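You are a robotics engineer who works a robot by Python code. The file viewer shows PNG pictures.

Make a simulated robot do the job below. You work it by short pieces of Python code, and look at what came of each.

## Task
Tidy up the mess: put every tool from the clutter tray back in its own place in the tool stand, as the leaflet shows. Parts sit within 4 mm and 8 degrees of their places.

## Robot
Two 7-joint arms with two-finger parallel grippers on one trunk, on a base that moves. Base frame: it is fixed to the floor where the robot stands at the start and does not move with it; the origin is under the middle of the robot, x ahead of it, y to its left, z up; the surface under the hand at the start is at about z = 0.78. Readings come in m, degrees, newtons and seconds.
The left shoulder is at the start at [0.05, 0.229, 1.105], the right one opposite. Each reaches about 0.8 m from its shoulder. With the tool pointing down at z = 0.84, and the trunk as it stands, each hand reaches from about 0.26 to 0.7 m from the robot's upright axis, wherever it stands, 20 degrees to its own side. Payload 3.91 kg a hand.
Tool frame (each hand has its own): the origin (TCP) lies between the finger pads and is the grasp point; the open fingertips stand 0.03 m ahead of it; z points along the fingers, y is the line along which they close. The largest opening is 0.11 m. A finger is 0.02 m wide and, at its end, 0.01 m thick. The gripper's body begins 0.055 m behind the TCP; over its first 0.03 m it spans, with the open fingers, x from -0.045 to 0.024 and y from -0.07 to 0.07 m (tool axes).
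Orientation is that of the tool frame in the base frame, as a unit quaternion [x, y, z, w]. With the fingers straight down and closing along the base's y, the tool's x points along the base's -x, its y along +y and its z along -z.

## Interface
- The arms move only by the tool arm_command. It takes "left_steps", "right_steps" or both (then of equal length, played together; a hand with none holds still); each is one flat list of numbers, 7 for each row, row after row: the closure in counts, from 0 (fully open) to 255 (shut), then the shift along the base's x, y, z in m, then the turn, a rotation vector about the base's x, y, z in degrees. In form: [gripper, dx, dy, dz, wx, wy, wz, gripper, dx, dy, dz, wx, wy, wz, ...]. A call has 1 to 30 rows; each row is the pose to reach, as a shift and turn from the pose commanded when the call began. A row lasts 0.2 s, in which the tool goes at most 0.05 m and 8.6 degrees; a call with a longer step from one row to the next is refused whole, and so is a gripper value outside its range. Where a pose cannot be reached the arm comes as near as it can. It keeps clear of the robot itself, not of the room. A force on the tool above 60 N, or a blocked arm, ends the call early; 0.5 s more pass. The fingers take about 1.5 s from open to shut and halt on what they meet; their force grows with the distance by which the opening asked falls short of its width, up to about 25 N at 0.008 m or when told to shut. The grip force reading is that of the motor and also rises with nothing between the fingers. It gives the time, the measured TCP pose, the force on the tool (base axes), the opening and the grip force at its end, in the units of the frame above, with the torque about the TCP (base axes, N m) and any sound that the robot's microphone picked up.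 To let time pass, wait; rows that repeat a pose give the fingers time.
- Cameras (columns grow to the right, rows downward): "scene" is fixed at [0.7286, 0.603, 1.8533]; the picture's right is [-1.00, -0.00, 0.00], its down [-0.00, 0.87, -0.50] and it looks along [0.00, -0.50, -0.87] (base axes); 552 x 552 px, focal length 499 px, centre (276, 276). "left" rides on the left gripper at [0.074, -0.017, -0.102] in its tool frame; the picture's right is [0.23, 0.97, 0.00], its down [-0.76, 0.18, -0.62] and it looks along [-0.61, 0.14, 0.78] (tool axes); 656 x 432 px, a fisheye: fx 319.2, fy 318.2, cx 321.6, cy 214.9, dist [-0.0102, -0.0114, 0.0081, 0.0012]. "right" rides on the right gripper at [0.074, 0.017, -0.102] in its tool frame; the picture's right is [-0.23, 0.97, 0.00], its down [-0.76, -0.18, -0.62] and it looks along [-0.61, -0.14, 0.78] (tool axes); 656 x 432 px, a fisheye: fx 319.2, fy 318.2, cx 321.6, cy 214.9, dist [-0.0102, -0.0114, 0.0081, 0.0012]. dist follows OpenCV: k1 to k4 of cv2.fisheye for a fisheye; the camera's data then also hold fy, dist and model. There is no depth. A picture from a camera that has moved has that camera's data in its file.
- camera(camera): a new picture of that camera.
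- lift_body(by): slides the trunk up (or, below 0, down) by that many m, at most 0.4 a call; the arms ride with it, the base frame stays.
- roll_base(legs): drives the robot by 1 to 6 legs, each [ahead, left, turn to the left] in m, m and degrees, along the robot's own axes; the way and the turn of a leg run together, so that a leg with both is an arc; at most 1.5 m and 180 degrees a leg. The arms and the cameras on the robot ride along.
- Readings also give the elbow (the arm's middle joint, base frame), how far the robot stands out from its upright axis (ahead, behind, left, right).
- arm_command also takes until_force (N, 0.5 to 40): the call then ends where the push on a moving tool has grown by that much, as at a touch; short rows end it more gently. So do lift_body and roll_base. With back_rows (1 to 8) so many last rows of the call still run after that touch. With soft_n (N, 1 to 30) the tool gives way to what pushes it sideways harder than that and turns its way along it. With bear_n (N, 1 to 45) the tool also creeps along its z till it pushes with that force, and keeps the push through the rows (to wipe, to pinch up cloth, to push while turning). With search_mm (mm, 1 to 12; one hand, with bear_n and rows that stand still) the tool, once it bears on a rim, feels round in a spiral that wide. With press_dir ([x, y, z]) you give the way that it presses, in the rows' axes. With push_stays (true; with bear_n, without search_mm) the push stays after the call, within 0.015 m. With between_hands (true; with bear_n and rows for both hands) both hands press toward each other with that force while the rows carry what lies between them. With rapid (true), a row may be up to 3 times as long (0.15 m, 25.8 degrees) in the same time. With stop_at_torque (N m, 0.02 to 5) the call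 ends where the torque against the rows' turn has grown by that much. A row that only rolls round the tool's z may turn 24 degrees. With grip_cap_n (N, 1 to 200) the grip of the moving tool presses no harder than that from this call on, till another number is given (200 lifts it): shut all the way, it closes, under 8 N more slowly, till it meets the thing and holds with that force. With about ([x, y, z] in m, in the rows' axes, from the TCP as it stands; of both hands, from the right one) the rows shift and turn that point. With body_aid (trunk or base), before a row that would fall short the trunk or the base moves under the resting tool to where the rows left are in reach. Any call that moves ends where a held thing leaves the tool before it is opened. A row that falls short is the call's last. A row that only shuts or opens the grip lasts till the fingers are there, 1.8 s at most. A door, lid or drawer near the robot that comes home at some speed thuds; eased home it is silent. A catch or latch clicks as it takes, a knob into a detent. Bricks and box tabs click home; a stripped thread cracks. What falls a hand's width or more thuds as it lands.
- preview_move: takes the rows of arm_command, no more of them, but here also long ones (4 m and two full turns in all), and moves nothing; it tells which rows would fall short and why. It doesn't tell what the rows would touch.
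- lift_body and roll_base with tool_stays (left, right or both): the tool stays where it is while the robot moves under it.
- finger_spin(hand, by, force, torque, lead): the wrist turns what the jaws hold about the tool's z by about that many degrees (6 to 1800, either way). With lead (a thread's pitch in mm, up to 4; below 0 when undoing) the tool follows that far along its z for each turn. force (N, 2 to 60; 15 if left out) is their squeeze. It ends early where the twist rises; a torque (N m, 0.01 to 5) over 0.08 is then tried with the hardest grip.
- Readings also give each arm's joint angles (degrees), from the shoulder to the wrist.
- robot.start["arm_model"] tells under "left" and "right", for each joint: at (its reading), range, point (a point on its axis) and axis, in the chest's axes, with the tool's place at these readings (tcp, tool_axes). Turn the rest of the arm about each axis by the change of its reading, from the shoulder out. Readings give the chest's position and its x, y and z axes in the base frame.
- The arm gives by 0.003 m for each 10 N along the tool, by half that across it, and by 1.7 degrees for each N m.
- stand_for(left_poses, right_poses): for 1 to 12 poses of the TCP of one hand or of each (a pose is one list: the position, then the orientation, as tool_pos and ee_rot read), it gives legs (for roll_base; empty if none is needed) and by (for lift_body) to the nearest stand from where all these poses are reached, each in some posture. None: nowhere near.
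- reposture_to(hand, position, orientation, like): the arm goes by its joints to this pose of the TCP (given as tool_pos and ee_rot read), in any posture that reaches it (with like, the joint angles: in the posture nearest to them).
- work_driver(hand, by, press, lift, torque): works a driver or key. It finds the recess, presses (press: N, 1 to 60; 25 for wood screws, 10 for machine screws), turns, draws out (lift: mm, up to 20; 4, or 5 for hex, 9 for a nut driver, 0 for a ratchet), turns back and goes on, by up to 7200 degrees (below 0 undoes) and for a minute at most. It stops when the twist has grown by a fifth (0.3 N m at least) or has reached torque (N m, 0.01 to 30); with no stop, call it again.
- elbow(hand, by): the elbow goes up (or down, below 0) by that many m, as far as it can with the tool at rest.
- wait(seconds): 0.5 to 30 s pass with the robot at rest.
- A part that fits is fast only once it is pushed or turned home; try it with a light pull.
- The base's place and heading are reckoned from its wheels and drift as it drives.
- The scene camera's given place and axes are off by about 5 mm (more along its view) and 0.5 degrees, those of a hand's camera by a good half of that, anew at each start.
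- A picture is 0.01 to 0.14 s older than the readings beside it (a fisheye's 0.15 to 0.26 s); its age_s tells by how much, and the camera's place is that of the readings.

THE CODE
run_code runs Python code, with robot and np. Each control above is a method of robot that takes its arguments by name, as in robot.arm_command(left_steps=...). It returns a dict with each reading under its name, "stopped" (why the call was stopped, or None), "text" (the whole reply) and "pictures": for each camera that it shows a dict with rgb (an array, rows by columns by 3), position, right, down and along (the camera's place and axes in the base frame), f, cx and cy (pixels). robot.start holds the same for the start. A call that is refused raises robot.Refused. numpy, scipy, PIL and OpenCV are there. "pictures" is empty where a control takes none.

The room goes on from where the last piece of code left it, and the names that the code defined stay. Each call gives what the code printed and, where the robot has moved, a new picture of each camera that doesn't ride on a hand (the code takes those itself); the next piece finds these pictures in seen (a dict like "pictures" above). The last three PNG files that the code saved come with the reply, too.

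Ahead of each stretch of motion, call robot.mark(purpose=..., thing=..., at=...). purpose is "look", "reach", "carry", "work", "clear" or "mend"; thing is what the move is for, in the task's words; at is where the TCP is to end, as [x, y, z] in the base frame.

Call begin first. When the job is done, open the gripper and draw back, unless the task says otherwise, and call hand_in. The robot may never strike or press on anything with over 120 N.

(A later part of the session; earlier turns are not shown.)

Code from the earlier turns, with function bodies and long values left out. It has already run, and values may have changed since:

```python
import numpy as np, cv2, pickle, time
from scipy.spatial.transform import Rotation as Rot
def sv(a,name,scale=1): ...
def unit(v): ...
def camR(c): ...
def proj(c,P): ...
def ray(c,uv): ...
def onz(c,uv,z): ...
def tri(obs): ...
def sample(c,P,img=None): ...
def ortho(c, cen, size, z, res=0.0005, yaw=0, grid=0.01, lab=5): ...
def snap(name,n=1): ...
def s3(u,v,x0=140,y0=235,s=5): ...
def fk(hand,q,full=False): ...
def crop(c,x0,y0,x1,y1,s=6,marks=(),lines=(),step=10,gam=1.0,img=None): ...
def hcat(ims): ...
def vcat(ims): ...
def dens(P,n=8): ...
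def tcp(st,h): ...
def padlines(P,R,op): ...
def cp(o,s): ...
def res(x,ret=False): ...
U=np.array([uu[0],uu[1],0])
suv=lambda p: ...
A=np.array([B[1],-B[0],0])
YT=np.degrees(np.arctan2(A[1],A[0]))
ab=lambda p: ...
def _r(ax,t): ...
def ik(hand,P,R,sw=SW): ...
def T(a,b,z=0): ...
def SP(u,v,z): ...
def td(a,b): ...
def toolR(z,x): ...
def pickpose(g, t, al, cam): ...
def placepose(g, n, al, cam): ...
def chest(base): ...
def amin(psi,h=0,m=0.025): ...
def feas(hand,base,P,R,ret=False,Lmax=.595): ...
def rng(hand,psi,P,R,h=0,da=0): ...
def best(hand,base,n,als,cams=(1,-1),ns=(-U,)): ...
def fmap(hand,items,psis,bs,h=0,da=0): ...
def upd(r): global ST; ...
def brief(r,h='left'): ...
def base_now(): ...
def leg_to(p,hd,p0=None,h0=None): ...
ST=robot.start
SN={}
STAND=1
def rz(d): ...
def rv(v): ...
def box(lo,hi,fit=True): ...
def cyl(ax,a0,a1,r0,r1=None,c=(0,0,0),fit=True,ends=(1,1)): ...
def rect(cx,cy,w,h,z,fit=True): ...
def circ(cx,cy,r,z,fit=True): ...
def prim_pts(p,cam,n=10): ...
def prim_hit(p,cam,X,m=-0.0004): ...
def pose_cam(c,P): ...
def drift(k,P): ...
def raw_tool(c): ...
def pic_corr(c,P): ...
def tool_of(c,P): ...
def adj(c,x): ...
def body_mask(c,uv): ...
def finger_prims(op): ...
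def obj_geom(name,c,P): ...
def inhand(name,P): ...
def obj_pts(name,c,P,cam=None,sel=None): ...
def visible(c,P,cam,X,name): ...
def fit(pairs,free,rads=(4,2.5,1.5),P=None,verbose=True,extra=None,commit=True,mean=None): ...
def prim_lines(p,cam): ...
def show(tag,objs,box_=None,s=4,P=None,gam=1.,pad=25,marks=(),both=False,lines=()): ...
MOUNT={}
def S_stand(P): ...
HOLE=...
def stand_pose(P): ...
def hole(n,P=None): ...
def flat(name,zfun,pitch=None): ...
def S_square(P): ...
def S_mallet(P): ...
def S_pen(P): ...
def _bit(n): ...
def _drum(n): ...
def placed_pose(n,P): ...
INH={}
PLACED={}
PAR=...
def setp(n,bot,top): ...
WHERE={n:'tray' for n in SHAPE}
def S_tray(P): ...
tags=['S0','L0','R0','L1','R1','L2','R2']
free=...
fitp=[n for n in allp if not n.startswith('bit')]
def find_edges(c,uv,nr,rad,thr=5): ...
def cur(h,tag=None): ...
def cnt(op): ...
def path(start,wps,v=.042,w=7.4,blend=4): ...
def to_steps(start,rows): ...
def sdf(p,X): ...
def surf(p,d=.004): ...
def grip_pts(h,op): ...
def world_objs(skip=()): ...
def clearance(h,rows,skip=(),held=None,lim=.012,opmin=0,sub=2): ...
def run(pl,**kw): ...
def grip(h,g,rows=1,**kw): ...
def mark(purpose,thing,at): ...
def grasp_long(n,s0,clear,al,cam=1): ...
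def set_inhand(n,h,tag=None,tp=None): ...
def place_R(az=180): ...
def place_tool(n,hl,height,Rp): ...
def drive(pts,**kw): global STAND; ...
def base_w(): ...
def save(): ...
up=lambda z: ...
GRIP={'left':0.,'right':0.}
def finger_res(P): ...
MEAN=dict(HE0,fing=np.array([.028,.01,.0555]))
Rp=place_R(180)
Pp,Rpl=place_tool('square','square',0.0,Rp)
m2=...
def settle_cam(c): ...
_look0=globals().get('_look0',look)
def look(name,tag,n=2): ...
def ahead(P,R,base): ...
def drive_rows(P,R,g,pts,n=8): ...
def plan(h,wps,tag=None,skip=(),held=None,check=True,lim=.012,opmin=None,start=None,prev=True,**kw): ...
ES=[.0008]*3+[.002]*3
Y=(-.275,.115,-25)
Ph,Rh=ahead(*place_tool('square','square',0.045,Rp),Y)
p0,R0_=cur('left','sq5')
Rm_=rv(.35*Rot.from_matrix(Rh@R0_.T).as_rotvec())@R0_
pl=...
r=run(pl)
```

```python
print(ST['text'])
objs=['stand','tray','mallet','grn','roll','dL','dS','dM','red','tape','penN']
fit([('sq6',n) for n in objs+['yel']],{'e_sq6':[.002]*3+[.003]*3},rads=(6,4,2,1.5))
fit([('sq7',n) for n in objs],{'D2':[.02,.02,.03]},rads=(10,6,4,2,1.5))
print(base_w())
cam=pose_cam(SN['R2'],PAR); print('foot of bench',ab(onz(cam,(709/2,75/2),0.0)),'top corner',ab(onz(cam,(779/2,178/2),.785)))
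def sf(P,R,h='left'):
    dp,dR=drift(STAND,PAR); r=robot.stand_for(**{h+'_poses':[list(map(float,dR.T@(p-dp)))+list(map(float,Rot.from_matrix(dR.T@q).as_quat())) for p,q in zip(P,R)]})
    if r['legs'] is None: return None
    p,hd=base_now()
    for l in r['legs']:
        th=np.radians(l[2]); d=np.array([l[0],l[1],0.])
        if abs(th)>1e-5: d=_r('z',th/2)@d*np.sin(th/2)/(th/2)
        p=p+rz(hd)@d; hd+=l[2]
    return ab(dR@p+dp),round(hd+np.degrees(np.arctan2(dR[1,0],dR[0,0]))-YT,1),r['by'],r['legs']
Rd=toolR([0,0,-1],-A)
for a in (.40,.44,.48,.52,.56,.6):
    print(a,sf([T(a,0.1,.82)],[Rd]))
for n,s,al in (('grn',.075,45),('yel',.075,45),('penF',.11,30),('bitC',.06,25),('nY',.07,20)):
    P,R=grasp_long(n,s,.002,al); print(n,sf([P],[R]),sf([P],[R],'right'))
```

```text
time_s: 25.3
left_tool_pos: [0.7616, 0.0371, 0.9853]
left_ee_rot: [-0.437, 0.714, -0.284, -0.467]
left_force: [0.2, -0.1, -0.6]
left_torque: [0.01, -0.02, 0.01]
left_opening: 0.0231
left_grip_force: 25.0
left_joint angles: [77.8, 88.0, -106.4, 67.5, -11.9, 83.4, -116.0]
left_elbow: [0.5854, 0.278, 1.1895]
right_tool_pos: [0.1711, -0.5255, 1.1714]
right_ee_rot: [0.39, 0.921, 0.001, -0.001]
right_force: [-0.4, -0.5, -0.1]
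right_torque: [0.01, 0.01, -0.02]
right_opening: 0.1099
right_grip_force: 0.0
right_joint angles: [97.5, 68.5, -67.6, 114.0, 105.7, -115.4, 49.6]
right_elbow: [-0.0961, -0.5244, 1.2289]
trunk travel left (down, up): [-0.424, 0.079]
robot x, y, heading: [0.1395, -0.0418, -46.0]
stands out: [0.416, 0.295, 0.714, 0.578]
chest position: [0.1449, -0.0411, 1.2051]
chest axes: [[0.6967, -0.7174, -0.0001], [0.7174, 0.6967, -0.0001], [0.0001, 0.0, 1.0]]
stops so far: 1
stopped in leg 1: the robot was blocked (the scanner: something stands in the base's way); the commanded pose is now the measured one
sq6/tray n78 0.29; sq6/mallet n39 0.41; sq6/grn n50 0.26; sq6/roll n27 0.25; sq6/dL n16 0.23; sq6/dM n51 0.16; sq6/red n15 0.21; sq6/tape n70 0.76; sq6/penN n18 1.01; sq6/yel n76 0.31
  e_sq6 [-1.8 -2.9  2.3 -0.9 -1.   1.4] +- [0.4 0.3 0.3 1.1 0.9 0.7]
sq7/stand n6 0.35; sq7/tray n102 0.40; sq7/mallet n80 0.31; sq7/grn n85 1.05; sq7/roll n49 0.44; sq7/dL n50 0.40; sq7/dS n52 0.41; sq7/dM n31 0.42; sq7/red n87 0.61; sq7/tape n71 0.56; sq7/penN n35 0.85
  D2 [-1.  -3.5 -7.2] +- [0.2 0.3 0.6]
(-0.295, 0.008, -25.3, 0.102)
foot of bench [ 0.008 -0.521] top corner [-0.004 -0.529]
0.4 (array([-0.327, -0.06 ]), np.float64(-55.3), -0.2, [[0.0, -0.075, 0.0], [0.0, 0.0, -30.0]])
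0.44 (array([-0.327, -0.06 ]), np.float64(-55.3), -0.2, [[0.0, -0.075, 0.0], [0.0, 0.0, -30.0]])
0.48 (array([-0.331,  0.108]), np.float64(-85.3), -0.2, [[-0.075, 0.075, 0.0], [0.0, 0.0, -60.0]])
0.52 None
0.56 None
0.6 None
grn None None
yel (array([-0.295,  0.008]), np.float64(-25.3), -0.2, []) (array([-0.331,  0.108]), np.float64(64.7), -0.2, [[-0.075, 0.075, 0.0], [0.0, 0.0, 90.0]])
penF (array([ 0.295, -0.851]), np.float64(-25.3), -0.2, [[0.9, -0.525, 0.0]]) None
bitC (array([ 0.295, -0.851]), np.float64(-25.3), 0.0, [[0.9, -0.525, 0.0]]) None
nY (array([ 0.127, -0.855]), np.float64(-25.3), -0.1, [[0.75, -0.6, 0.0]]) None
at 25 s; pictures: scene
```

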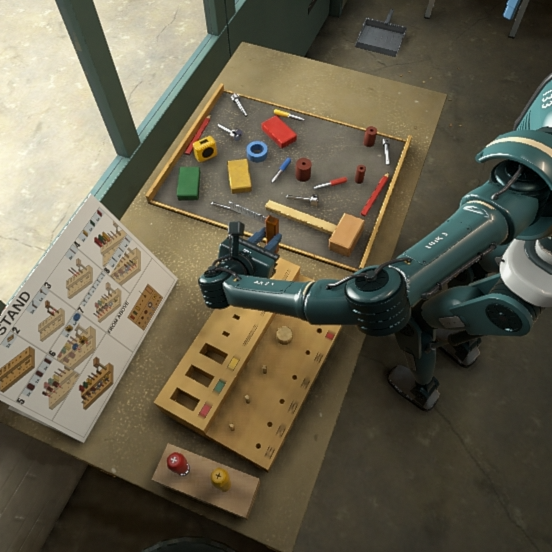

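```python
t=time.time(); res_=[]
rs=np.random.RandomState(0)
for i in range(60):
    a=rs.uniform(.36,.53); b=rs.uniform(-.35,.6); h=['left','right'][i%2]; yw=rs.uniform(-60,60)
    o=sf([T(a,b,.86)],[rz(yw)@Rd],h)
    if o and o[3]: res_.append((float(o[1]),float(o[0][0]),float(o[0][1]),o[2],h,round(a,3)))
    if time.time()-t>150: break
for x in sorted(res_): print(x)
print(time.time()-t,i)
```

```text
(-85.3, -0.327, -0.06, -0.1, 'left', 0.456)
(-85.3, -0.324, -0.228, -0.1, 'left', 0.41)
(-55.3, -0.339, 0.443, -0.1, 'left', 0.398)
(-55.3, -0.339, 0.443, -0.1, 'left', 0.457)
(-55.3, -0.335, 0.275, -0.1, 'left', 0.385)
(-55.3, -0.335, 0.275, -0.1, 'left', 0.405)
(-55.3, -0.335, 0.275, -0.1, 'left', 0.434)
(-55.3, -0.335, 0.275, -0.1, 'left', 0.453)
(-55.3, -0.331, 0.108, -0.1, 'left', 0.38)
(-55.3, -0.331, 0.108, -0.1, 'left', 0.414)
(-55.3, -0.331, 0.108, -0.1, 'left', 0.464)
(-55.3, -0.327, -0.06, -0.2, 'left', 0.471)
(-55.3, -0.327, -0.06, -0.1, 'left', 0.363)
(-55.3, -0.327, -0.06, -0.1, 'left', 0.383)
(-55.3, -0.327, -0.06, -0.1, 'left', 0.414)
(-55.3, -0.324, -0.228, -0.1, 'left', 0.387)
(-55.3, -0.324, -0.228, -0.1, 'left', 0.396)
(-25.3, 0.127, -0.855, 0.0, 'left', 0.46)
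(-25.3, 0.127, -0.855, 0.0, 'left', 0.479)
(-25.3, 0.127, -0.855, 0.0, 'left', 0.5)
(-25.3, 0.295, -0.851, -0.1, 'left', 0.484)
(-10.3, 0.462, -0.847, -0.1, 'left', 0.495)
(64.7, -0.339, 0.443, -0.1, 'right', 0.425)
(64.7, -0.339, 0.443, -0.1, 'right', 0.459)
(64.7, -0.335, 0.275, -0.1, 'right', 0.372)
(64.7, -0.335, 0.275, -0.1, 'right', 0.409)
(64.7, -0.335, 0.275, -0.1, 'right', 0.458)
(64.7, -0.335, 0.275, 0.0, 'right', 0.361)
(64.7, -0.331, 0.108, -0.1, 'right', 0.376)
(64.7, -0.331, 0.108, -0.1, 'right', 0.403)
(64.7, -0.331, 0.108, -0.1, 'right', 0.422)
(64.7, -0.331, 0.108, -0.1, 'right', 0.453)
(64.7, -0.331, 0.108, -0.1, 'right', 0.46)
(64.7, -0.331, 0.108, -0.1, 'right', 0.469)
(64.7, -0.327, -0.06, -0.1, 'right', 0.383)
(64.7, -0.327, -0.06, -0.1, 'right', 0.465)
(64.7, -0.327, -0.06, -0.1, 'right', 0.474)
(64.7, -0.327, -0.06, -0.1, 'right', 0.482)
(64.7, -0.327, -0.06, 0.0, 'right', 0.367)
(64.7, -0.327, -0.06, 0.0, 'right', 0.369)
(64.7, -0.324, -0.228, -0.1, 'right', 0.43)
(64.7, -0.324, -0.228, -0.1, 'right', 0.457)
(64.7, -0.324, -0.228, 0.0, 'right', 0.375)
(64.7, -0.311, 0.678, -0.1, 'right', 0.435)
(64.7, -0.311, 0.678, 0.0, 'right', 0.376)
35.6807427406311 59
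at 25 s; pictures: scene
```

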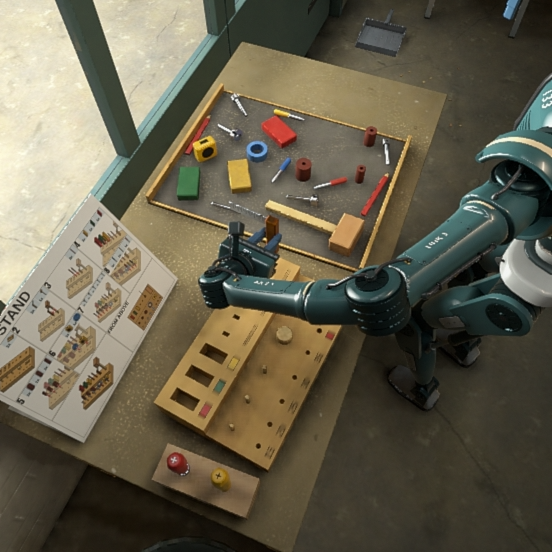

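```python
def amin(psi,h=0,m=0): return -0.31
for tg in ['sq6','sq7']: PAR.setdefault('e_'+tg,np.zeros(6))
def glob_fit(tgs,objs,fixed=(),rads=(3,2,1.5),verbose=0,commit=True):
    fr={k:v for k,v in free.items() if k[:2]!='e_' and k not in fixed and not(k[:2] in('p_','f_') and k[2:] not in objs)}
    for tg in tgs:
        if SN[tg]['name']!='scene':
            fr['e_'+tg]=[.0007]*3+[.0015]*3
            if SN[tg]['stand']>0: fr['D%d'%SN[tg]['stand']]=[.02,.02,.03]
    return fit([(g,n) for g in tgs for n in objs if SN[g]['where'].get(n)=='tray'],fr,rads=rads,mean=MEAN,extra=finger_res,verbose=verbose,commit=commit)
ob=[n for n in fitp if n!='square']+['stand','tray']
T3=tags+['sq1','sq3','sq4','sq6','sq7']
glob_fit(T3,ob)
for k in ['he_left','he_right','he_scene','zf','fing','D1','D2','f_stand','p_stand']+['e_'+t for t in T3[1:]]: print(k,np.round(PAR[k]*1e3,1))
Pp,Rpl=place_tool('square','square',0.0,Rp)
for psi in (-25,-35):
  for b in (.09,.12,.15,.18):
    base=(-.31,b,psi,.1); o=[feas('left',base,Pp+up(z),Rpl) for z in (-.04,.04)]
    o+=[feas('left',base,*grasp_long('mallet',.225,.008,al)) for al in (20,30)]+[feas('left',base,*grasp_long('penN',s,.001,25)) for s in (.07,.09)]
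    o+=[feas('left',base,*placepose(hole('pen2')+up(z),-U,25,1)) for z in (.03,.11)]+[feas('left',base,*placepose(hole('mallet')+up(z),-U,30,1)) for z in (.17,.26)]
    print(psi,b,o)
```

```text
he_left [ 1.1 -1.5  2.1 -2.4  2.7  5.7]
he_right [ 2.5 -1.5  4.4  2.5 -4.  -8.2]
he_scene [-0.6  2.7 -3.2 -7.8 -9.5 -3.3]
zf [789.6]
fing [29.3  9.7 55.9]
D1 [ 0.3 -1.5 -9.9]
D2 [ 0.3 -0.3 -8.3]
f_stand [825.9 860.  141.7 420.1 259.9  38.   99.9 207.9   5.    6.1  26.3  56.6   9.6  15.5  19.3  25.2  19.5  25.1  61.5  33.3   4.4  28.6  16.7  19.6]
p_stand [  753.6   458.5 -2048.2]
e_L0 [ 0.1 -0.9  0.2 -0.8  0.1 -0.3]
e_R0 [ 0.2 -0.1  0.3 -0.3  0.1 -0.9]
e_L1 [-0.4  0.4  0.8  1.  -0.1 -0.3]
e_R1 [-0.   0.6 -0.4 -0.3  0.1  0.7]
e_L2 [-0.6 -0.4  0.1  0.   0.6  0.1]
e_R2 [-0.3 -0.2  0.2  0.4 -0.1 -1.3]
e_sq1 [ 0.4  1.  -0.4  0.5  0.2  1.3]
e_sq3 [ 0.8 -0.9 -0.6  0.9 -1.1 -1.2]
e_sq4 [-0.   1.3  0.2 -0.7 -0.2  1.4]
e_sq6 [-0.4 -0.7  0.5 -0.2 -0.2 -0.6]
e_sq7 [ 0.   0.  -0.1 -0.1 -0.3 -0. ]
-25 0.09 [0, 13, 17, 16, 11, 11, 0, 0, 16, 13]
-25 0.12 [16, 15, 17, 16, 12, 13, 0, 12, 17, 14]
-25 0.15 [17, 16, 17, 16, 14, 8, 15, 14, 17, 15]
-25 0.18 [19, 18, 17, 17, 0, 0, 17, 16, 18, 15]
-35 0.09 [12, 11, 17, 17, 10, 10, 0, 6, 10, 7]
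-35 0.12 [14, 14, 17, 17, 10, 11, 0, 10, 11, 9]
-35 0.15 [16, 15, 17, 17, 11, 12, 13, 12, 12, 9]
-35 0.18 [17, 17, 17, 16, 12, 14, 15, 15, 17, 10]
at 25 s; pictures: none, as the robot has not moved
```

```python
TIP=0.0295
for tg in ('sq3','sq4'): SN[tg]['where']['square']='tray'
fit([('sq3','square'),('sq4','square')],{'p_square':[.004,.004,.03]},rads=(5,3,2))
fit([('sq5',n) for n in ['dS','dL','nR','red','nB','tray','dM']],{'e_sq5':ES},rads=(5,3,2,1.5))
set_inhand('square','left','sq5'); print(INH['square'][0])
Y=(-.311,.16,-31)
p0,R0_=cur('left'); rows=drive_rows(p0,R0_,255,[Y]); clearance('left',rows,held='square',opmin=.024,lim=.03); print(rows[-1][0]-place_tool('square','square',0.045,Rp)[0])
drive([Y]); look('left','sq8',3); look('scene','S5',2)
fit([('sq8',n) for n in ['stand','tray','mallet','grn','roll','dL','red','tape','yel']],{'D3':[.02,.02,.03]},rads=(10,6,4,2,1.5)); print(base_w())
sv(show('sq8',['stand','square','tray'],(0,0,656,330),2.4),'a.png')
```

```text
sq3/square n139 0.65; sq4/square n126 0.58
  p_square [  527.7  -318.1 -1647.6] +- [0.1 0.1 1.1]
sq5/dS n6 0.19; sq5/dL n28 0.19; sq5/nR n25 0.59; sq5/nB n40 0.45; sq5/tray n45 0.15; sq5/dM n56 0.11
  e_sq5 [ 0.2  1.  -0.4 -0.   0.   1.4] +- [0.1 0.1 0.1 1.1 0.9 0.5]
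[-0.0615  0.      0.0571]
clear: all over 30 mm (8 rows)
[-0.0094 -0.0105  0.0009]
legs [[-0.084, 0.1238, -5.68]]
stop None base (-0.309, 0.164, -31.2, 0.101) chest z 1.2039
   stops so far : 1
sq8/stand n69 0.18; sq8/tray n115 0.21; sq8/mallet n35 0.67; sq8/grn n83 0.29; sq8/roll n54 0.24; sq8/dL n60 0.16; sq8/red n39 0.58; sq8/tape n74 0.47; sq8/yel n29 0.27
  D3 [ 1.2 -0.9 -9.6] +- [0.2 0.3 0.4]
(-0.309, 0.163, -31.3, 0.101)
at 27 s; pictures: scene, a.png
```

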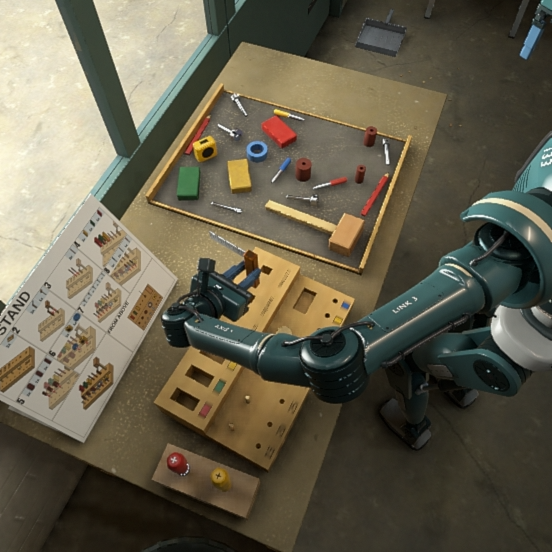

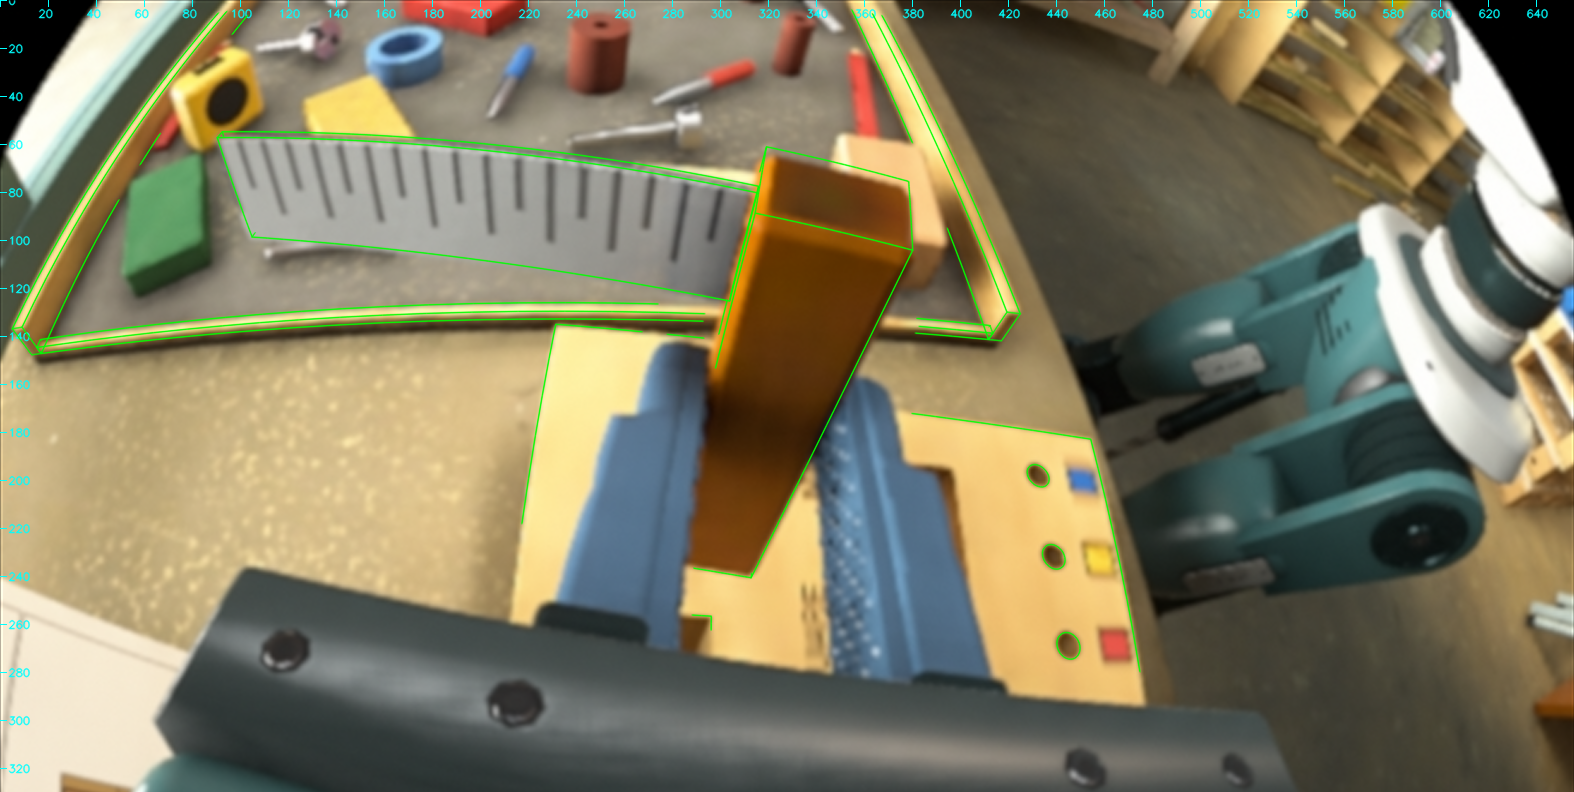

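```python
PAR['f_square'][1]=.0235
fit([('sq8',n) for n in ['stand','tray','grn','roll','dL','red','tape']],{'e_sq8':ES},rads=(2,1.5))
P1,R1=place_tool('square','square',0.007,Rp)
pl=plan('left',[(P1+up(.02),R1,255,.5),(P1,R1,255,.3)],tag='sq8',held='square',blend=2.5,prev=False)
run(pl); look('left','sq9',3); look('scene','S6',3)
fit([('sq9',n) for n in ['stand','tray','grn','roll','dL','red','tape']],{'e_sq9':[.002]*3+[.002]*3},rads=(5,3,2,1.5))
def miss(n,hl,tag,Rp):
    tp,tR=tool_of(SN[tag],PAR); p,R=inhand(n,PAR); Rs=stand_pose(PAR)[1]
    print('foot - hole (u,v,z) mm',np.round(Rs.T@(tp+tR@p-hole(hl))*1e3,2),'turn deg',np.round(np.degrees(Rot.from_matrix(Rs.T@tR@R@Rp.T).as_rotvec()),2))
miss('square','square','sq9',Rp)
def holeline(hl):
    i=HOLE[hl]; p,R=stand_pose(PAR); pr=S_stand(PAR); q=pr[2+i] if i<15 else (pr[17] if i==19 else pr[3+i])
    return [l@R.T+p for l in prim_lines(q,np.array([0,0,2.]))[-2:]]
sv(show('sq9',['square','stand'],(250,190,350,290),7,both=True,lines=holeline('square')),'a.png')
```

```text
sq8/stand n68 0.17; sq8/tray n115 0.21; sq8/grn n83 0.24; sq8/roll n55 0.22; sq8/dL n60 0.16; sq8/red n39 0.57; sq8/tape n74 0.44
  e_sq8 [ 0.1 -0.1  0.4  0.6 -0.6 -0.3] +- [0.4 0.2 0.3 0.8 0.8 0.6]
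clear: held-stand 7.0@6 (6 rows)
stop: None | pos [0.8146, 0.1324, 0.9462] F [1.1, 0.8, -0.3] T [0.02, -0.04, 0.02] open 0.0231 grip 24.8 q [72.0, 86.7, -109.5, 64.5, -4.2, 78.9, -122.3] elb [0.6544, 0.3748, 1.1867] chest [0.1813, 0.1041, 1.2039]
   left joints allow a turn about the tool's z of : [50.0, -290.0]
   stops so far : 1
  off target mm [ 1.1  0.7 -0.2] deg [-0.2   0.04  0.19]
sq9/stand n93 0.15; sq9/tray n102 0.33; sq9/grn n56 0.21; sq9/roll n4 0.48; sq9/dL n17 0.22; sq9/tape n33 0.62
  e_sq9 [ 0.1 -0.1  0.6 -1.6  0.4  1.4] +- [0.3 0.2 0.3 1.  0.9 0.6]
foot - hole (u,v,z) mm [-0.81  0.36  7.84] turn deg [ 0.02 -0.14  0.15]
at 29 s; pictures: scene, a.png
```

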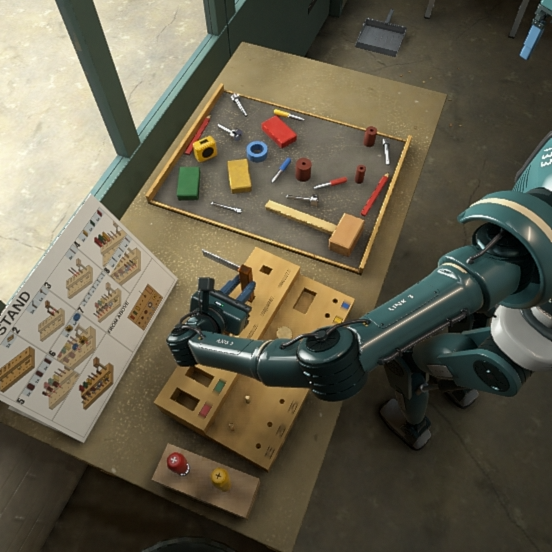

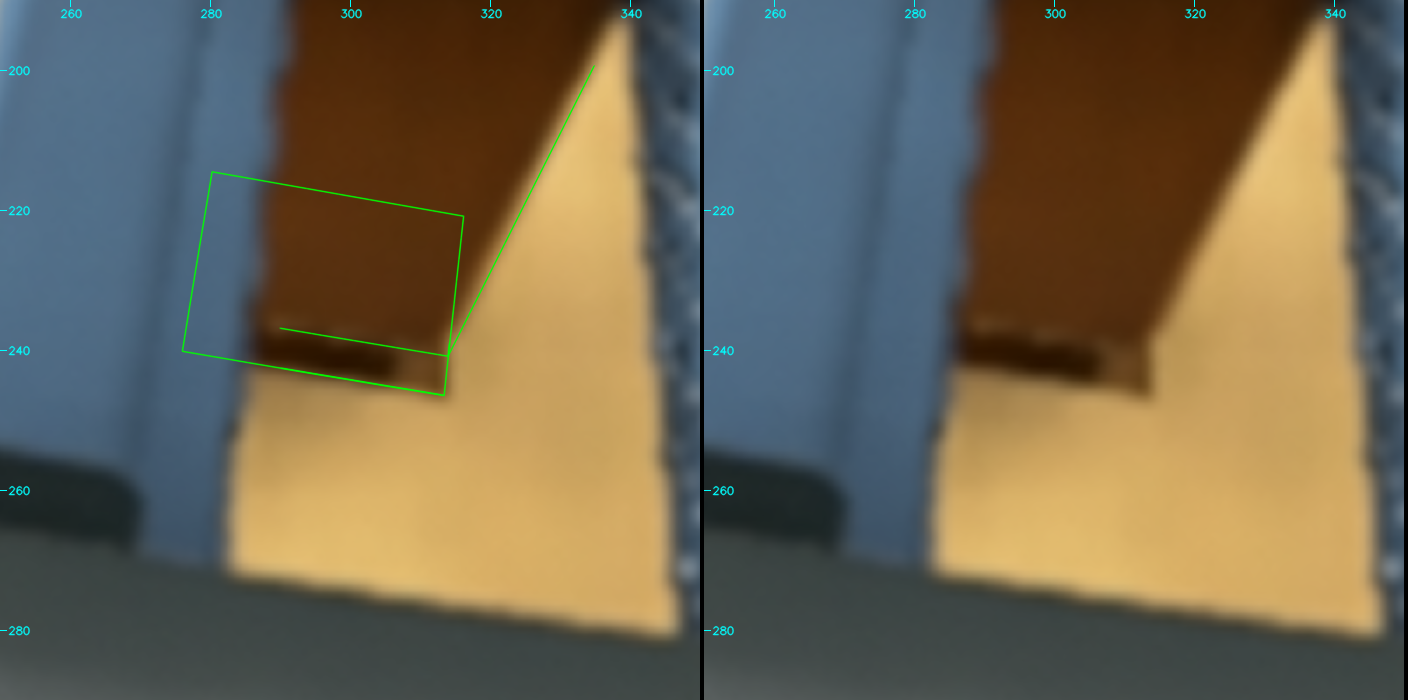

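```python
def insert(h,n,hl,Rp,tag,depth,force=5,steps=None,first=None,**kw):
    """straight down into the hole; steps: list of heights of the foot (m)"""
    s=cur(h,tag)+(GRIP[h],); h0=(s[0]+s[1]@inhand(n,PAR)[0]-hole(hl))[2]
    zs=steps if steps is not None else np.linspace(h0,-depth,int(np.ceil((h0+depth)/.003))+1)[1:]
    rows=[place_tool(n,hl,z,Rp)+(GRIP[h],) for z in zs]; clearance(h,rows[::3]+rows[-1:],lim=.008,opmin=ST[h+'_opening'],sub=1)
    r=run(dict(h=h,rows=rows,start=s),until_force=force,**kw); p,R=cur(h); print('foot height mm',(p+R@inhand(n,PAR)[0]-hole(hl))[2]*1e3); return r
r=insert('left','square','square',Rp,'sq9',.056)
look('left','sq10',3)
fit([('sq10',n) for n in ['stand','tray','grn']],{'e_sq10':[.002]*3+[.002]*3},rads=(5,3,2,1.5)); miss('square','square','sq10',Rp)
sv(show('sq10',['square','stand'],(60,30,560,330),3),'a.png')
```

```text
clear: fing-stand 2.2@8 (9 rows)
stop: stopped in row 22 (left hand): the force on the tool changed by as much as was asked; the commanded pose now lies on the row's line, as far along as the tool got | pos [0.8118, 0.1306, 0.8891] F [-0.5, -0.1, 0.8] T [-0.02, 0.04, 0.01] open 0.0231 grip 24.8 q [62.3, 78.7, -111.3, 55.6, 4.4, 79.9, -131.5] elb [0.6662, 0.3421, 1.1579] chest [0.1811, 0.1041, 1.2038]
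   left joints allow a turn about the tool's z of : [40.0, -310.0]
   stops so far : 1
   stopped in row 22 (left hand) : the force on the tool changed by as much as was asked; the commanded pose now lies on the row's line, as far along as the tool got
  off target mm [-1.8 -1.1  5.7] deg [ 0.06  0.05 -0.15]
foot height mm -50.28790176696107
sq10/stand n122 0.17; sq10/tray n46 0.30; sq10/grn n64 0.22
  e_sq10 [ 1.2  0.6  0.4 -0.5 -0.2 -0.4] +- [0.3 0.2 0.2 1.  0.9 0.6]
foot - hole (u,v,z) mm [  0.59  -0.53 -49.73] turn deg [-0.07  0.07 -0.18]
at 34 s; pictures: scene, a.png
```

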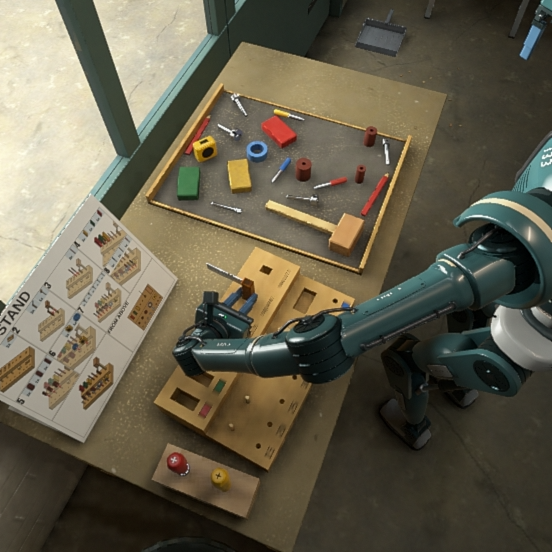

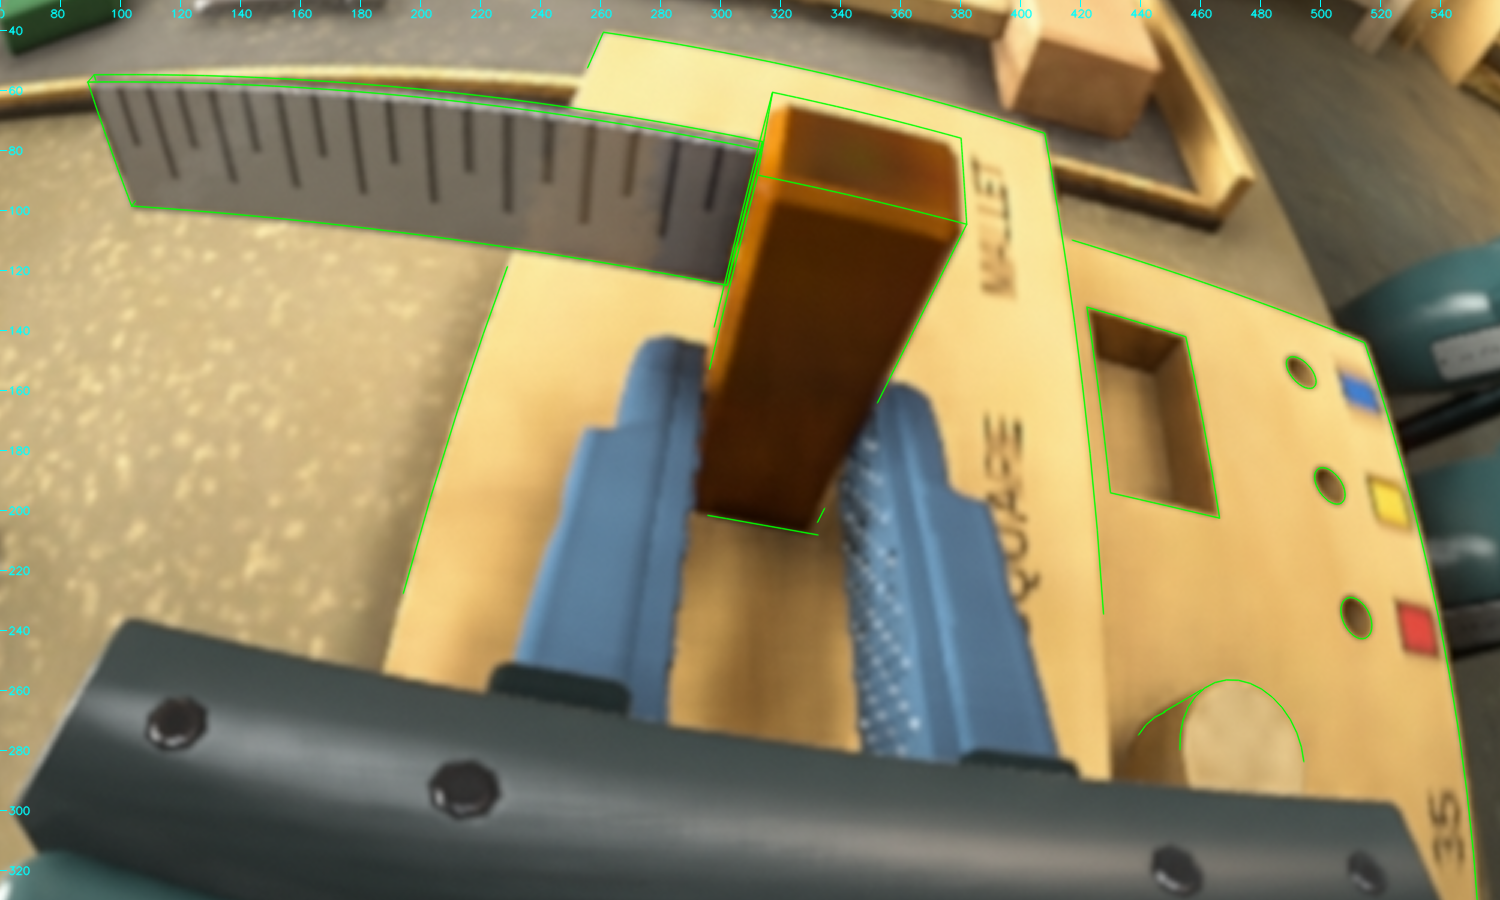

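```python
m3=r'''
def release(h,n,hl,depth,Rp,op,wps,thing=None,tag=None,go=True,**kw):
    """open to op, then draw back through wps (shifts from here)"""
    p,R=cur(h,tag); WHERE[n]='stand'; PLACED[n]=(hl,depth,Rp); g=cnt(op); s=(p,R,g)
    rows=[s]+path(s,[(p+d,R,g,.7) for d in wps],blend=2.5,**kw); clearance(h,rows); pl=dict(h=h,rows=rows,start=s)
    if go: mark('clear',thing or n,rows[-1][0]); return run(pl)
    return pl
def slerp(R0,R1,t): return rv(t*Rot.from_matrix(R1@R0.T).as_rotvec())@R0
def miss(n,hl,tag,Rp):
    tp,tR=tool_of(SN[tag],PAR); p,R=inhand(n,PAR); Rs=stand_pose(PAR)[1]
    print('foot - hole (u,v,z) mm',np.round(Rs.T@(tp+tR@p-hole(hl))*1e3,2),'turn deg',np.round(np.degrees(Rot.from_matrix(Rs.T@tR@R@Rp.T).as_rotvec()),2))
def brief(r,h='left'):
    s=r.get('stopped'); print('stop:',s and s[:90],'| t',r['time_s'],'pos',r[h+'_tool_pos'],'F',r[h+'_force'],'T',r[h+'_torque'],'open',r[h+'_opening'],'grip',r[h+'_grip_force'],'q',r[h+'_joint angles'],'chest z',r['chest position'][2])
    for k in r:
        if k not in robot.start and k not in ('pictures','stops so far') and not k.startswith('stopped') and 'allow a turn' not in k and 'mean force' not in k: print('  ',k,':',r[k])
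def reg(tag,objs=None,free=None,rads=(5,3,2,1.5),more=()):
    """fit the picture's pose (or free) against the things that lie still"""
    c=SN[tag]; objs=objs or [n for n,s in c['where'].items() if s=='tray' and n[:3] not in('bit','pen') and n[0]!='n']
    return fit([(tag,n) for n in objs]+list(more),free or {'e_'+tag:[.0015]*3+[.002]*3},rads=rads)
'''
exec(m3); open('mov.py','a').write(m3)
p,R=cur('left')
r=release('left','square','square',.05,Rp,.042,[-R[:,2]*.03,-R[:,2]*.05+up(.04)])
look('left','ma0',2); look('scene','S7',2)
Pg,Rg=grasp_long('mallet',.222,.008,30)
p,R=cur('left')
pl=plan('left',[(p+up(.07)+.25*(Pg-p)*[1,1,0],slerp(R,Rg,.2),cnt(.07)),(Pg+up(.17),slerp(R,Rg,.9),0),(Pg+up(.075),Rg,0)],lim=.03)
clearance('left',[(Pg+up(z),Rg,0) for z in (.04,.02,0)])
print(feas('left',base_w(),Pg,Rg,True)[0][::3])
sv(show('ma0',['square','stand'],(60,0,560,330),3),'a.png')
```

```text
clear: fing-stand 7.9@1, fing-square 8.0@1 (6 rows)
stop: None | t 35.8 pos [0.8335, 0.1715, 0.9497] F [-0.2, 0.2, 0.4] T [0.03, 0.02, 0.02] open 0.0422 grip 0.1 q [67.5, 85.1, -107.3, 53.9, -2.9, 87.8, -124.6] chest z 1.2039
  off target mm [1.  0.2 0.2] deg [ 0.11 -0.   -0.1 ]
clear: fing-square 23.9@3 (21 rows)
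every row is in reach
clear: fing-mallet 7.4@2, fing-floor 8.0@3, fing-tray 9.2@3 (3 rows)
[[  11.4639   26.7345  -40.0806  117.2157    3.5243  -97.593    68.0694]
 [  22.2044   35.3661  -53.8027  117.2157   12.5691  -95.7681   81.01  ]
 [  36.4319   41.2575  -70.8171  117.2157   20.9506  -92.0101   93.4659]
 [  53.2644   43.3379  -90.3462  117.2157   28.3374  -86.5782  105.2608]
 [  70.0436   41.112  -109.8234  117.2157   34.5404  -79.786   116.4085]
 [  84.1543   35.107  -126.7259  117.2157   39.4517  -71.9513  127.0921]
 [  47.5023   43.119   -83.6894  117.2157 -154.0002   88.556   -78.5944]
 [  64.6485   42.319  -103.5233  117.2157 -147.3883   82.1813  -67.2436]
 [  79.8359   37.4644 -121.4605  117.2157 -142.0359   74.6598  -56.4349]]
at 36 s; pictures: scene, a.png
```

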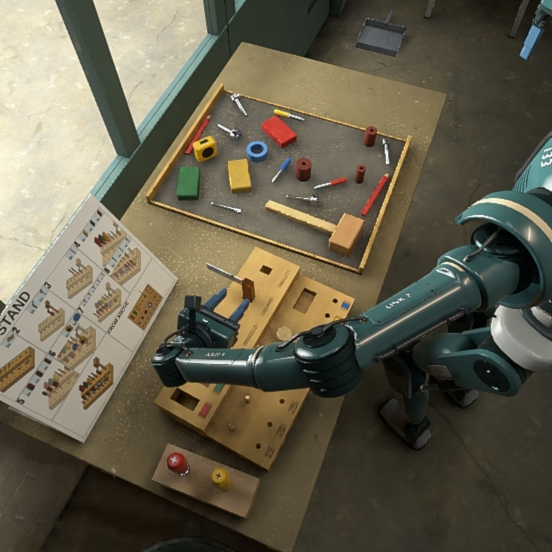

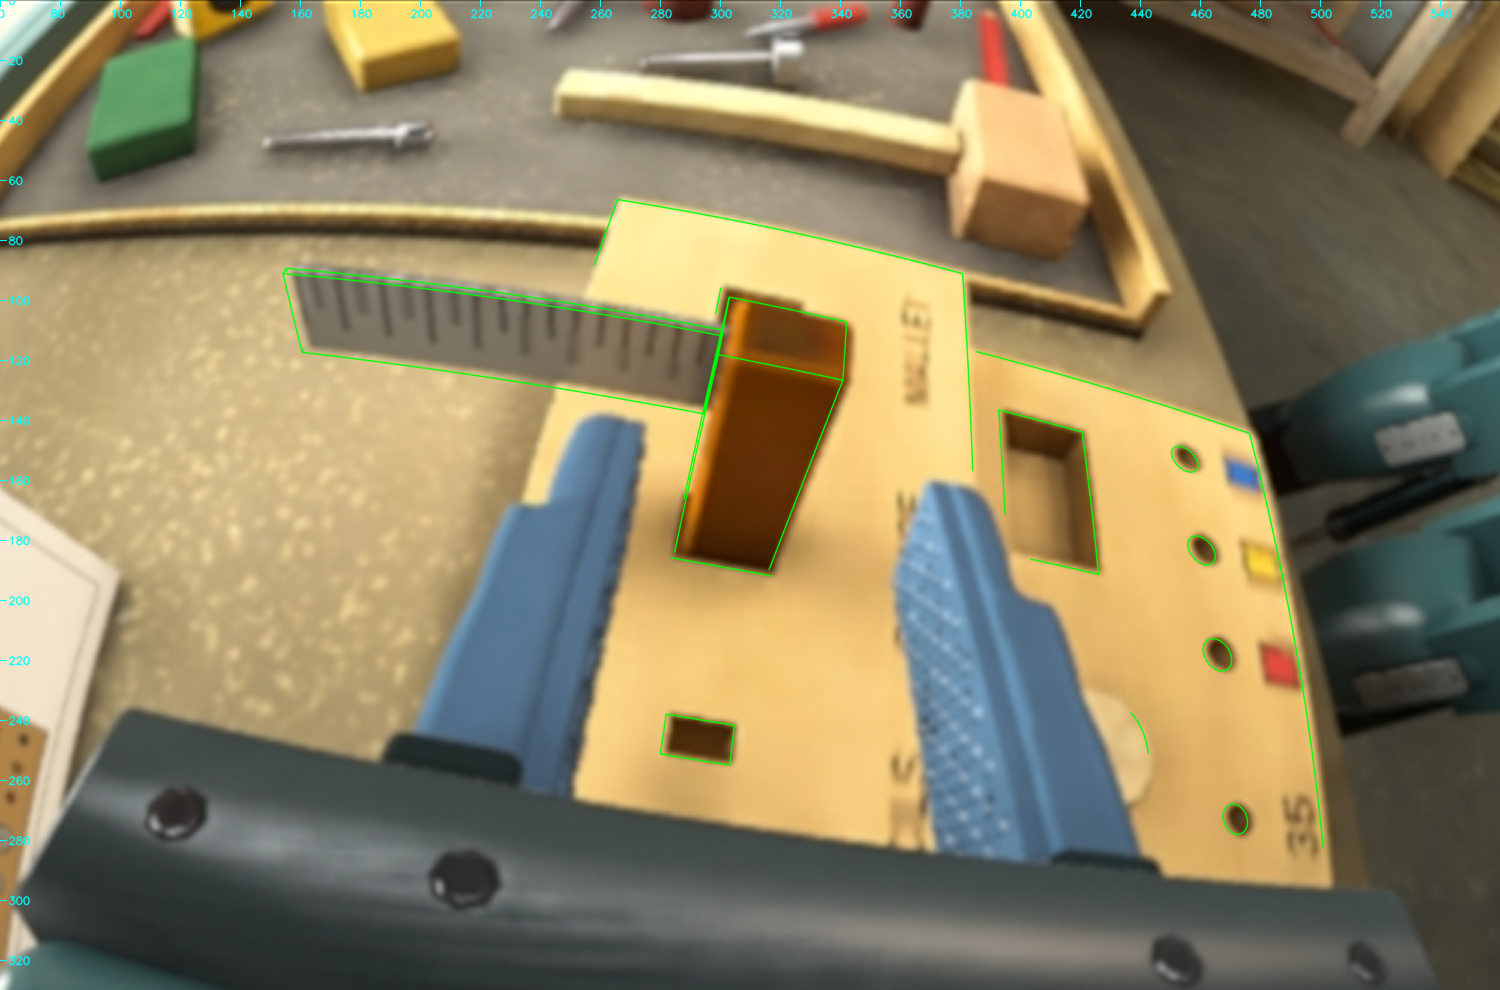

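```python
mark('reach','mallet',Pg); run(pl)
look('left','ma1',3); look('scene','S8',2); reg('ma1',more=[('ma1','square')])
sv(show('ma1',['mallet','tray','stand','square','dL','yel','grn','penN'],(0,0,656,330),2.4),'a.png')
```

```text
stop: None | t 40.5 pos [0.5698, -0.0968, 0.903] F [-0.2, 0.4, -1.0] T [-0.02, -0.04, -0.03] open 0.1099 grip 0.1 q [78.4, 44.1, -105.3, 125.8, -135.6, 86.2, -66.2] chest z 1.2034
  off target mm [ 0.4 -0.  -0.4] deg [-0.04  0.28 -0.07]
ma1/stand n281 0.22; ma1/tray n9 0.60; ma1/mallet n98 0.29; ma1/yel n88 0.42; ma1/grn n36 0.25; ma1/dS n60 0.19; ma1/dM n8 0.63; ma1/roll n43 0.38; ma1/tape n11 0.97; ma1/square n50 0.66
  e_ma1 [ 0.6 -0.3 -0.6  0.3 -2.   1.4] +- [0.1 0.1 0.1 0.4 0.5 0.4]
at 40 s; pictures: scene, a.png
```

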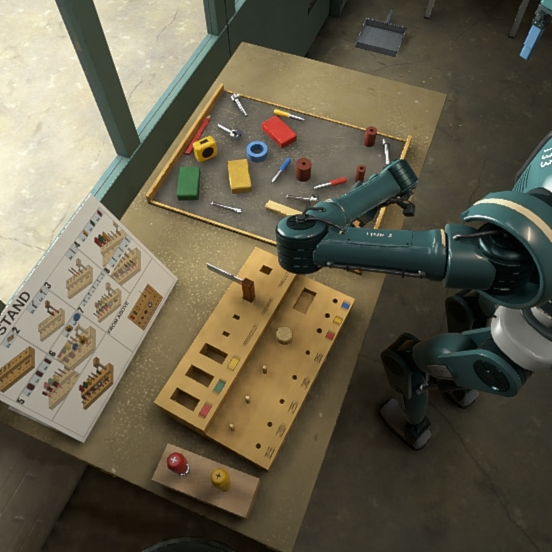

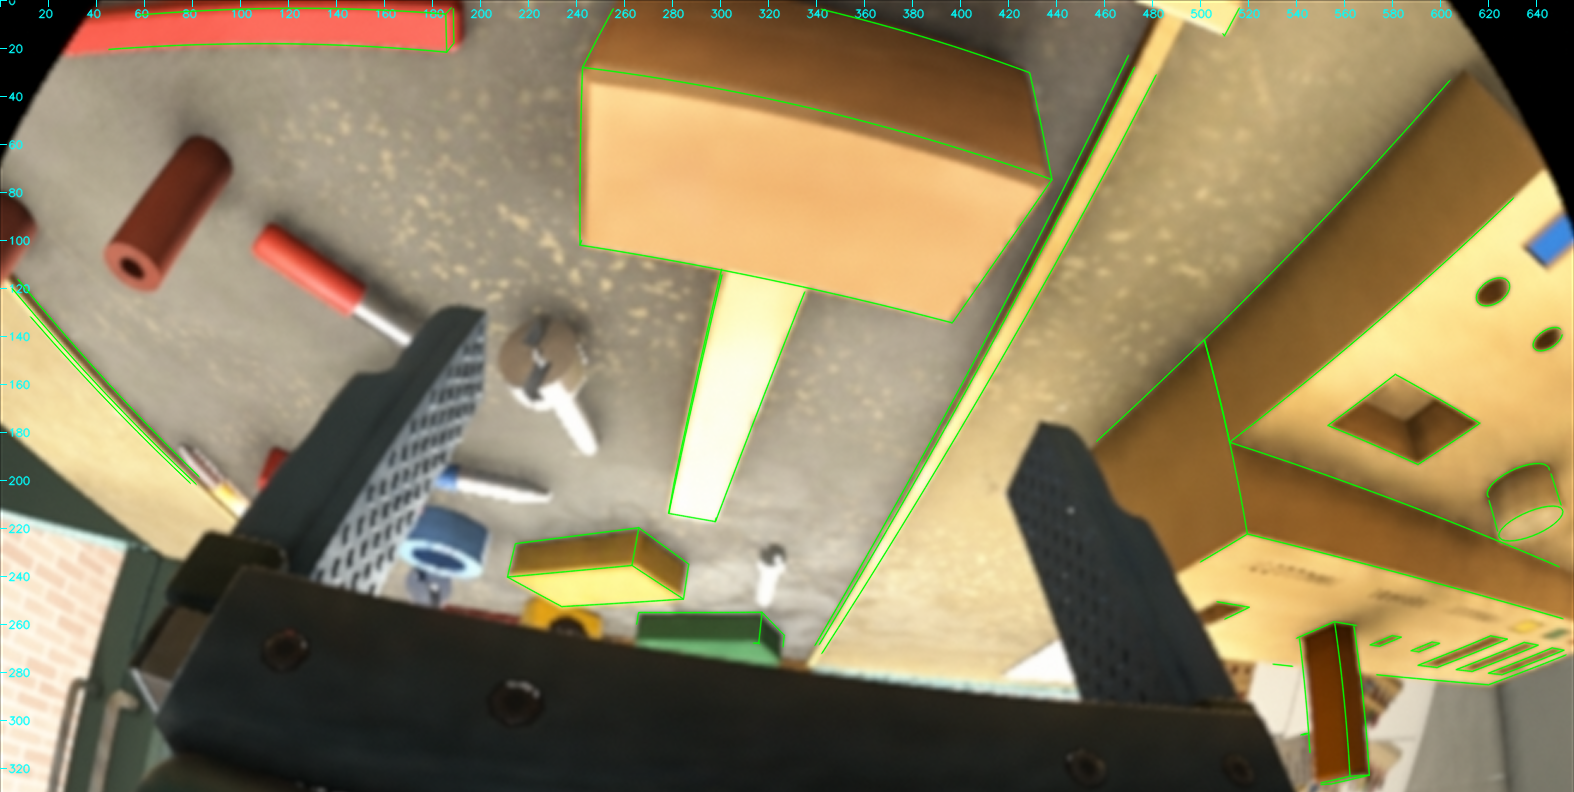

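```python
m4=r'''
def pick(h,n,Pg,Rg,tag,force=5,objs=None,via=(),tol=.003,g=255,**kw):
    pl=plan(h,list(via)+[(Pg,Rg,GRIP[h],.45)],tag=tag,blend=2,prev=False); r=run(pl,until_force=force)
    t2=tag+'d'; look(h,t2,2); reg(t2,objs,rads=(6,4,2,1.5)); d=Pg-cur(h,t2)[0]; print('left to go mm',np.round(d*1e3,1))
    P2=fit([(t2,n)],{'p_'+n:[.002,.002,.01]},rads=(4,2),commit=False,verbose=0); sh=(P2['p_'+n]-PAR['p_'+n]); print('part shift',np.round(sh*1e3,1))
    if r['stopped'] or np.linalg.norm(d)>tol or np.abs(sh[:2]).max()>.003: print('NOT CLOSED'); return False
    return close(h,n,t2,objs,g,**kw)
def close(h,n,t2,objs=None,g=255,**kw):
    grip(h,g,**kw); t3=t2+'g'; c=look(h,t3,3); PAR['e_'+t3]=PAR['e_'+t2].copy(); c['where'].pop(n)
    reg(t3,[o for o in objs if o!=n] if objs else None,rads=(3,2,1.5)); set_inhand(n,h,t3); c['where'][n]=h; print('in hand',INH[n][0]); return t3
'''
exec(m4); open('mov.py','a').write(m4)
fit([(t,'mallet') for t in ['S0','L0','L1','L2','R1','sq7','ma1']],{'p_mallet':[.003,.003,.02],'f_mallet':[.002]*6+[.02]},rads=(3,2,1.5))
Pg,Rg=grasp_long('mallet',.222,.008,30)
t3=pick('left','mallet',Pg,Rg,'ma1')
sv(show(t3 or 'ma1d',['mallet','tray','stand'],(60,0,600,300),2.8),'a.png')
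```

```text
S0/mallet n136 0.23; L0/mallet n82 0.27; L1/mallet n97 0.49; L2/mallet n76 0.13; R1/mallet n58 0.14; sq7/mallet n81 0.26; ma1/mallet n96 0.21
  p_mallet [ 769.7 -205.3 2664.5] +- [0.2 0.2 0.9]
  f_mallet [199.7  23.2  16.1  95.2  54.3  40.4  62.5] +- [0.3 0.2 0.8 0.2 0.3 0.2 2.7]
clear: fing-mallet 7.4@4, fing-floor 8.0@6, fing-tray 9.3@6 (6 rows)
stop: None | t 44.0 pos [0.5676, -0.0961, 0.8288] F [-0.4, -0.1, -0.2] T [-0.03, -0.02, -0.01] open 0.1099 grip 0.1 q [70.2, 41.0, -109.8, 117.7, -145.3, 79.8, -63.6] chest z 1.2035
  off target mm [-1.5  0.6  0.4] deg [-0.04  0.27 -0.1 ]
ma1d/stand n180 0.49; ma1d/tray n28 0.19; ma1d/mallet n68 0.59; ma1d/dS n48 0.37; ma1d/dL n2 0.32
  e_ma1d [ 1.7 -0.1 -0.3 -1.  -0.   1.6] +- [0.1 0.1 0.1 0.7 0.9 0.7]
left to go mm [-0.3 -0.3 -0.3]
part shift [ 0.3 -0.1  0.7]
stop: None | t 45.0 pos [0.5674, -0.096, 0.8287] F [1.2, -0.1, 0.1] T [0.01, 0.03, -0.03] open 0.0957 grip 24.6 q [70.1, 40.8, -109.9, 117.7, -145.7, 80.3, -63.4] chest z 1.2035
ma1dg/stand n186 0.41; ma1dg/tray n29 0.11; ma1dg/dS n47 0.36
  e_ma1dg [ 1.6 -0.3 -0.6  0.2  0.7  1.5] +- [0.1 0.2 0.1 0.9 1.1 0.9]
in hand [-0.1889  0.      0.1294]
at 45 s; pictures: scene, a.png
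```

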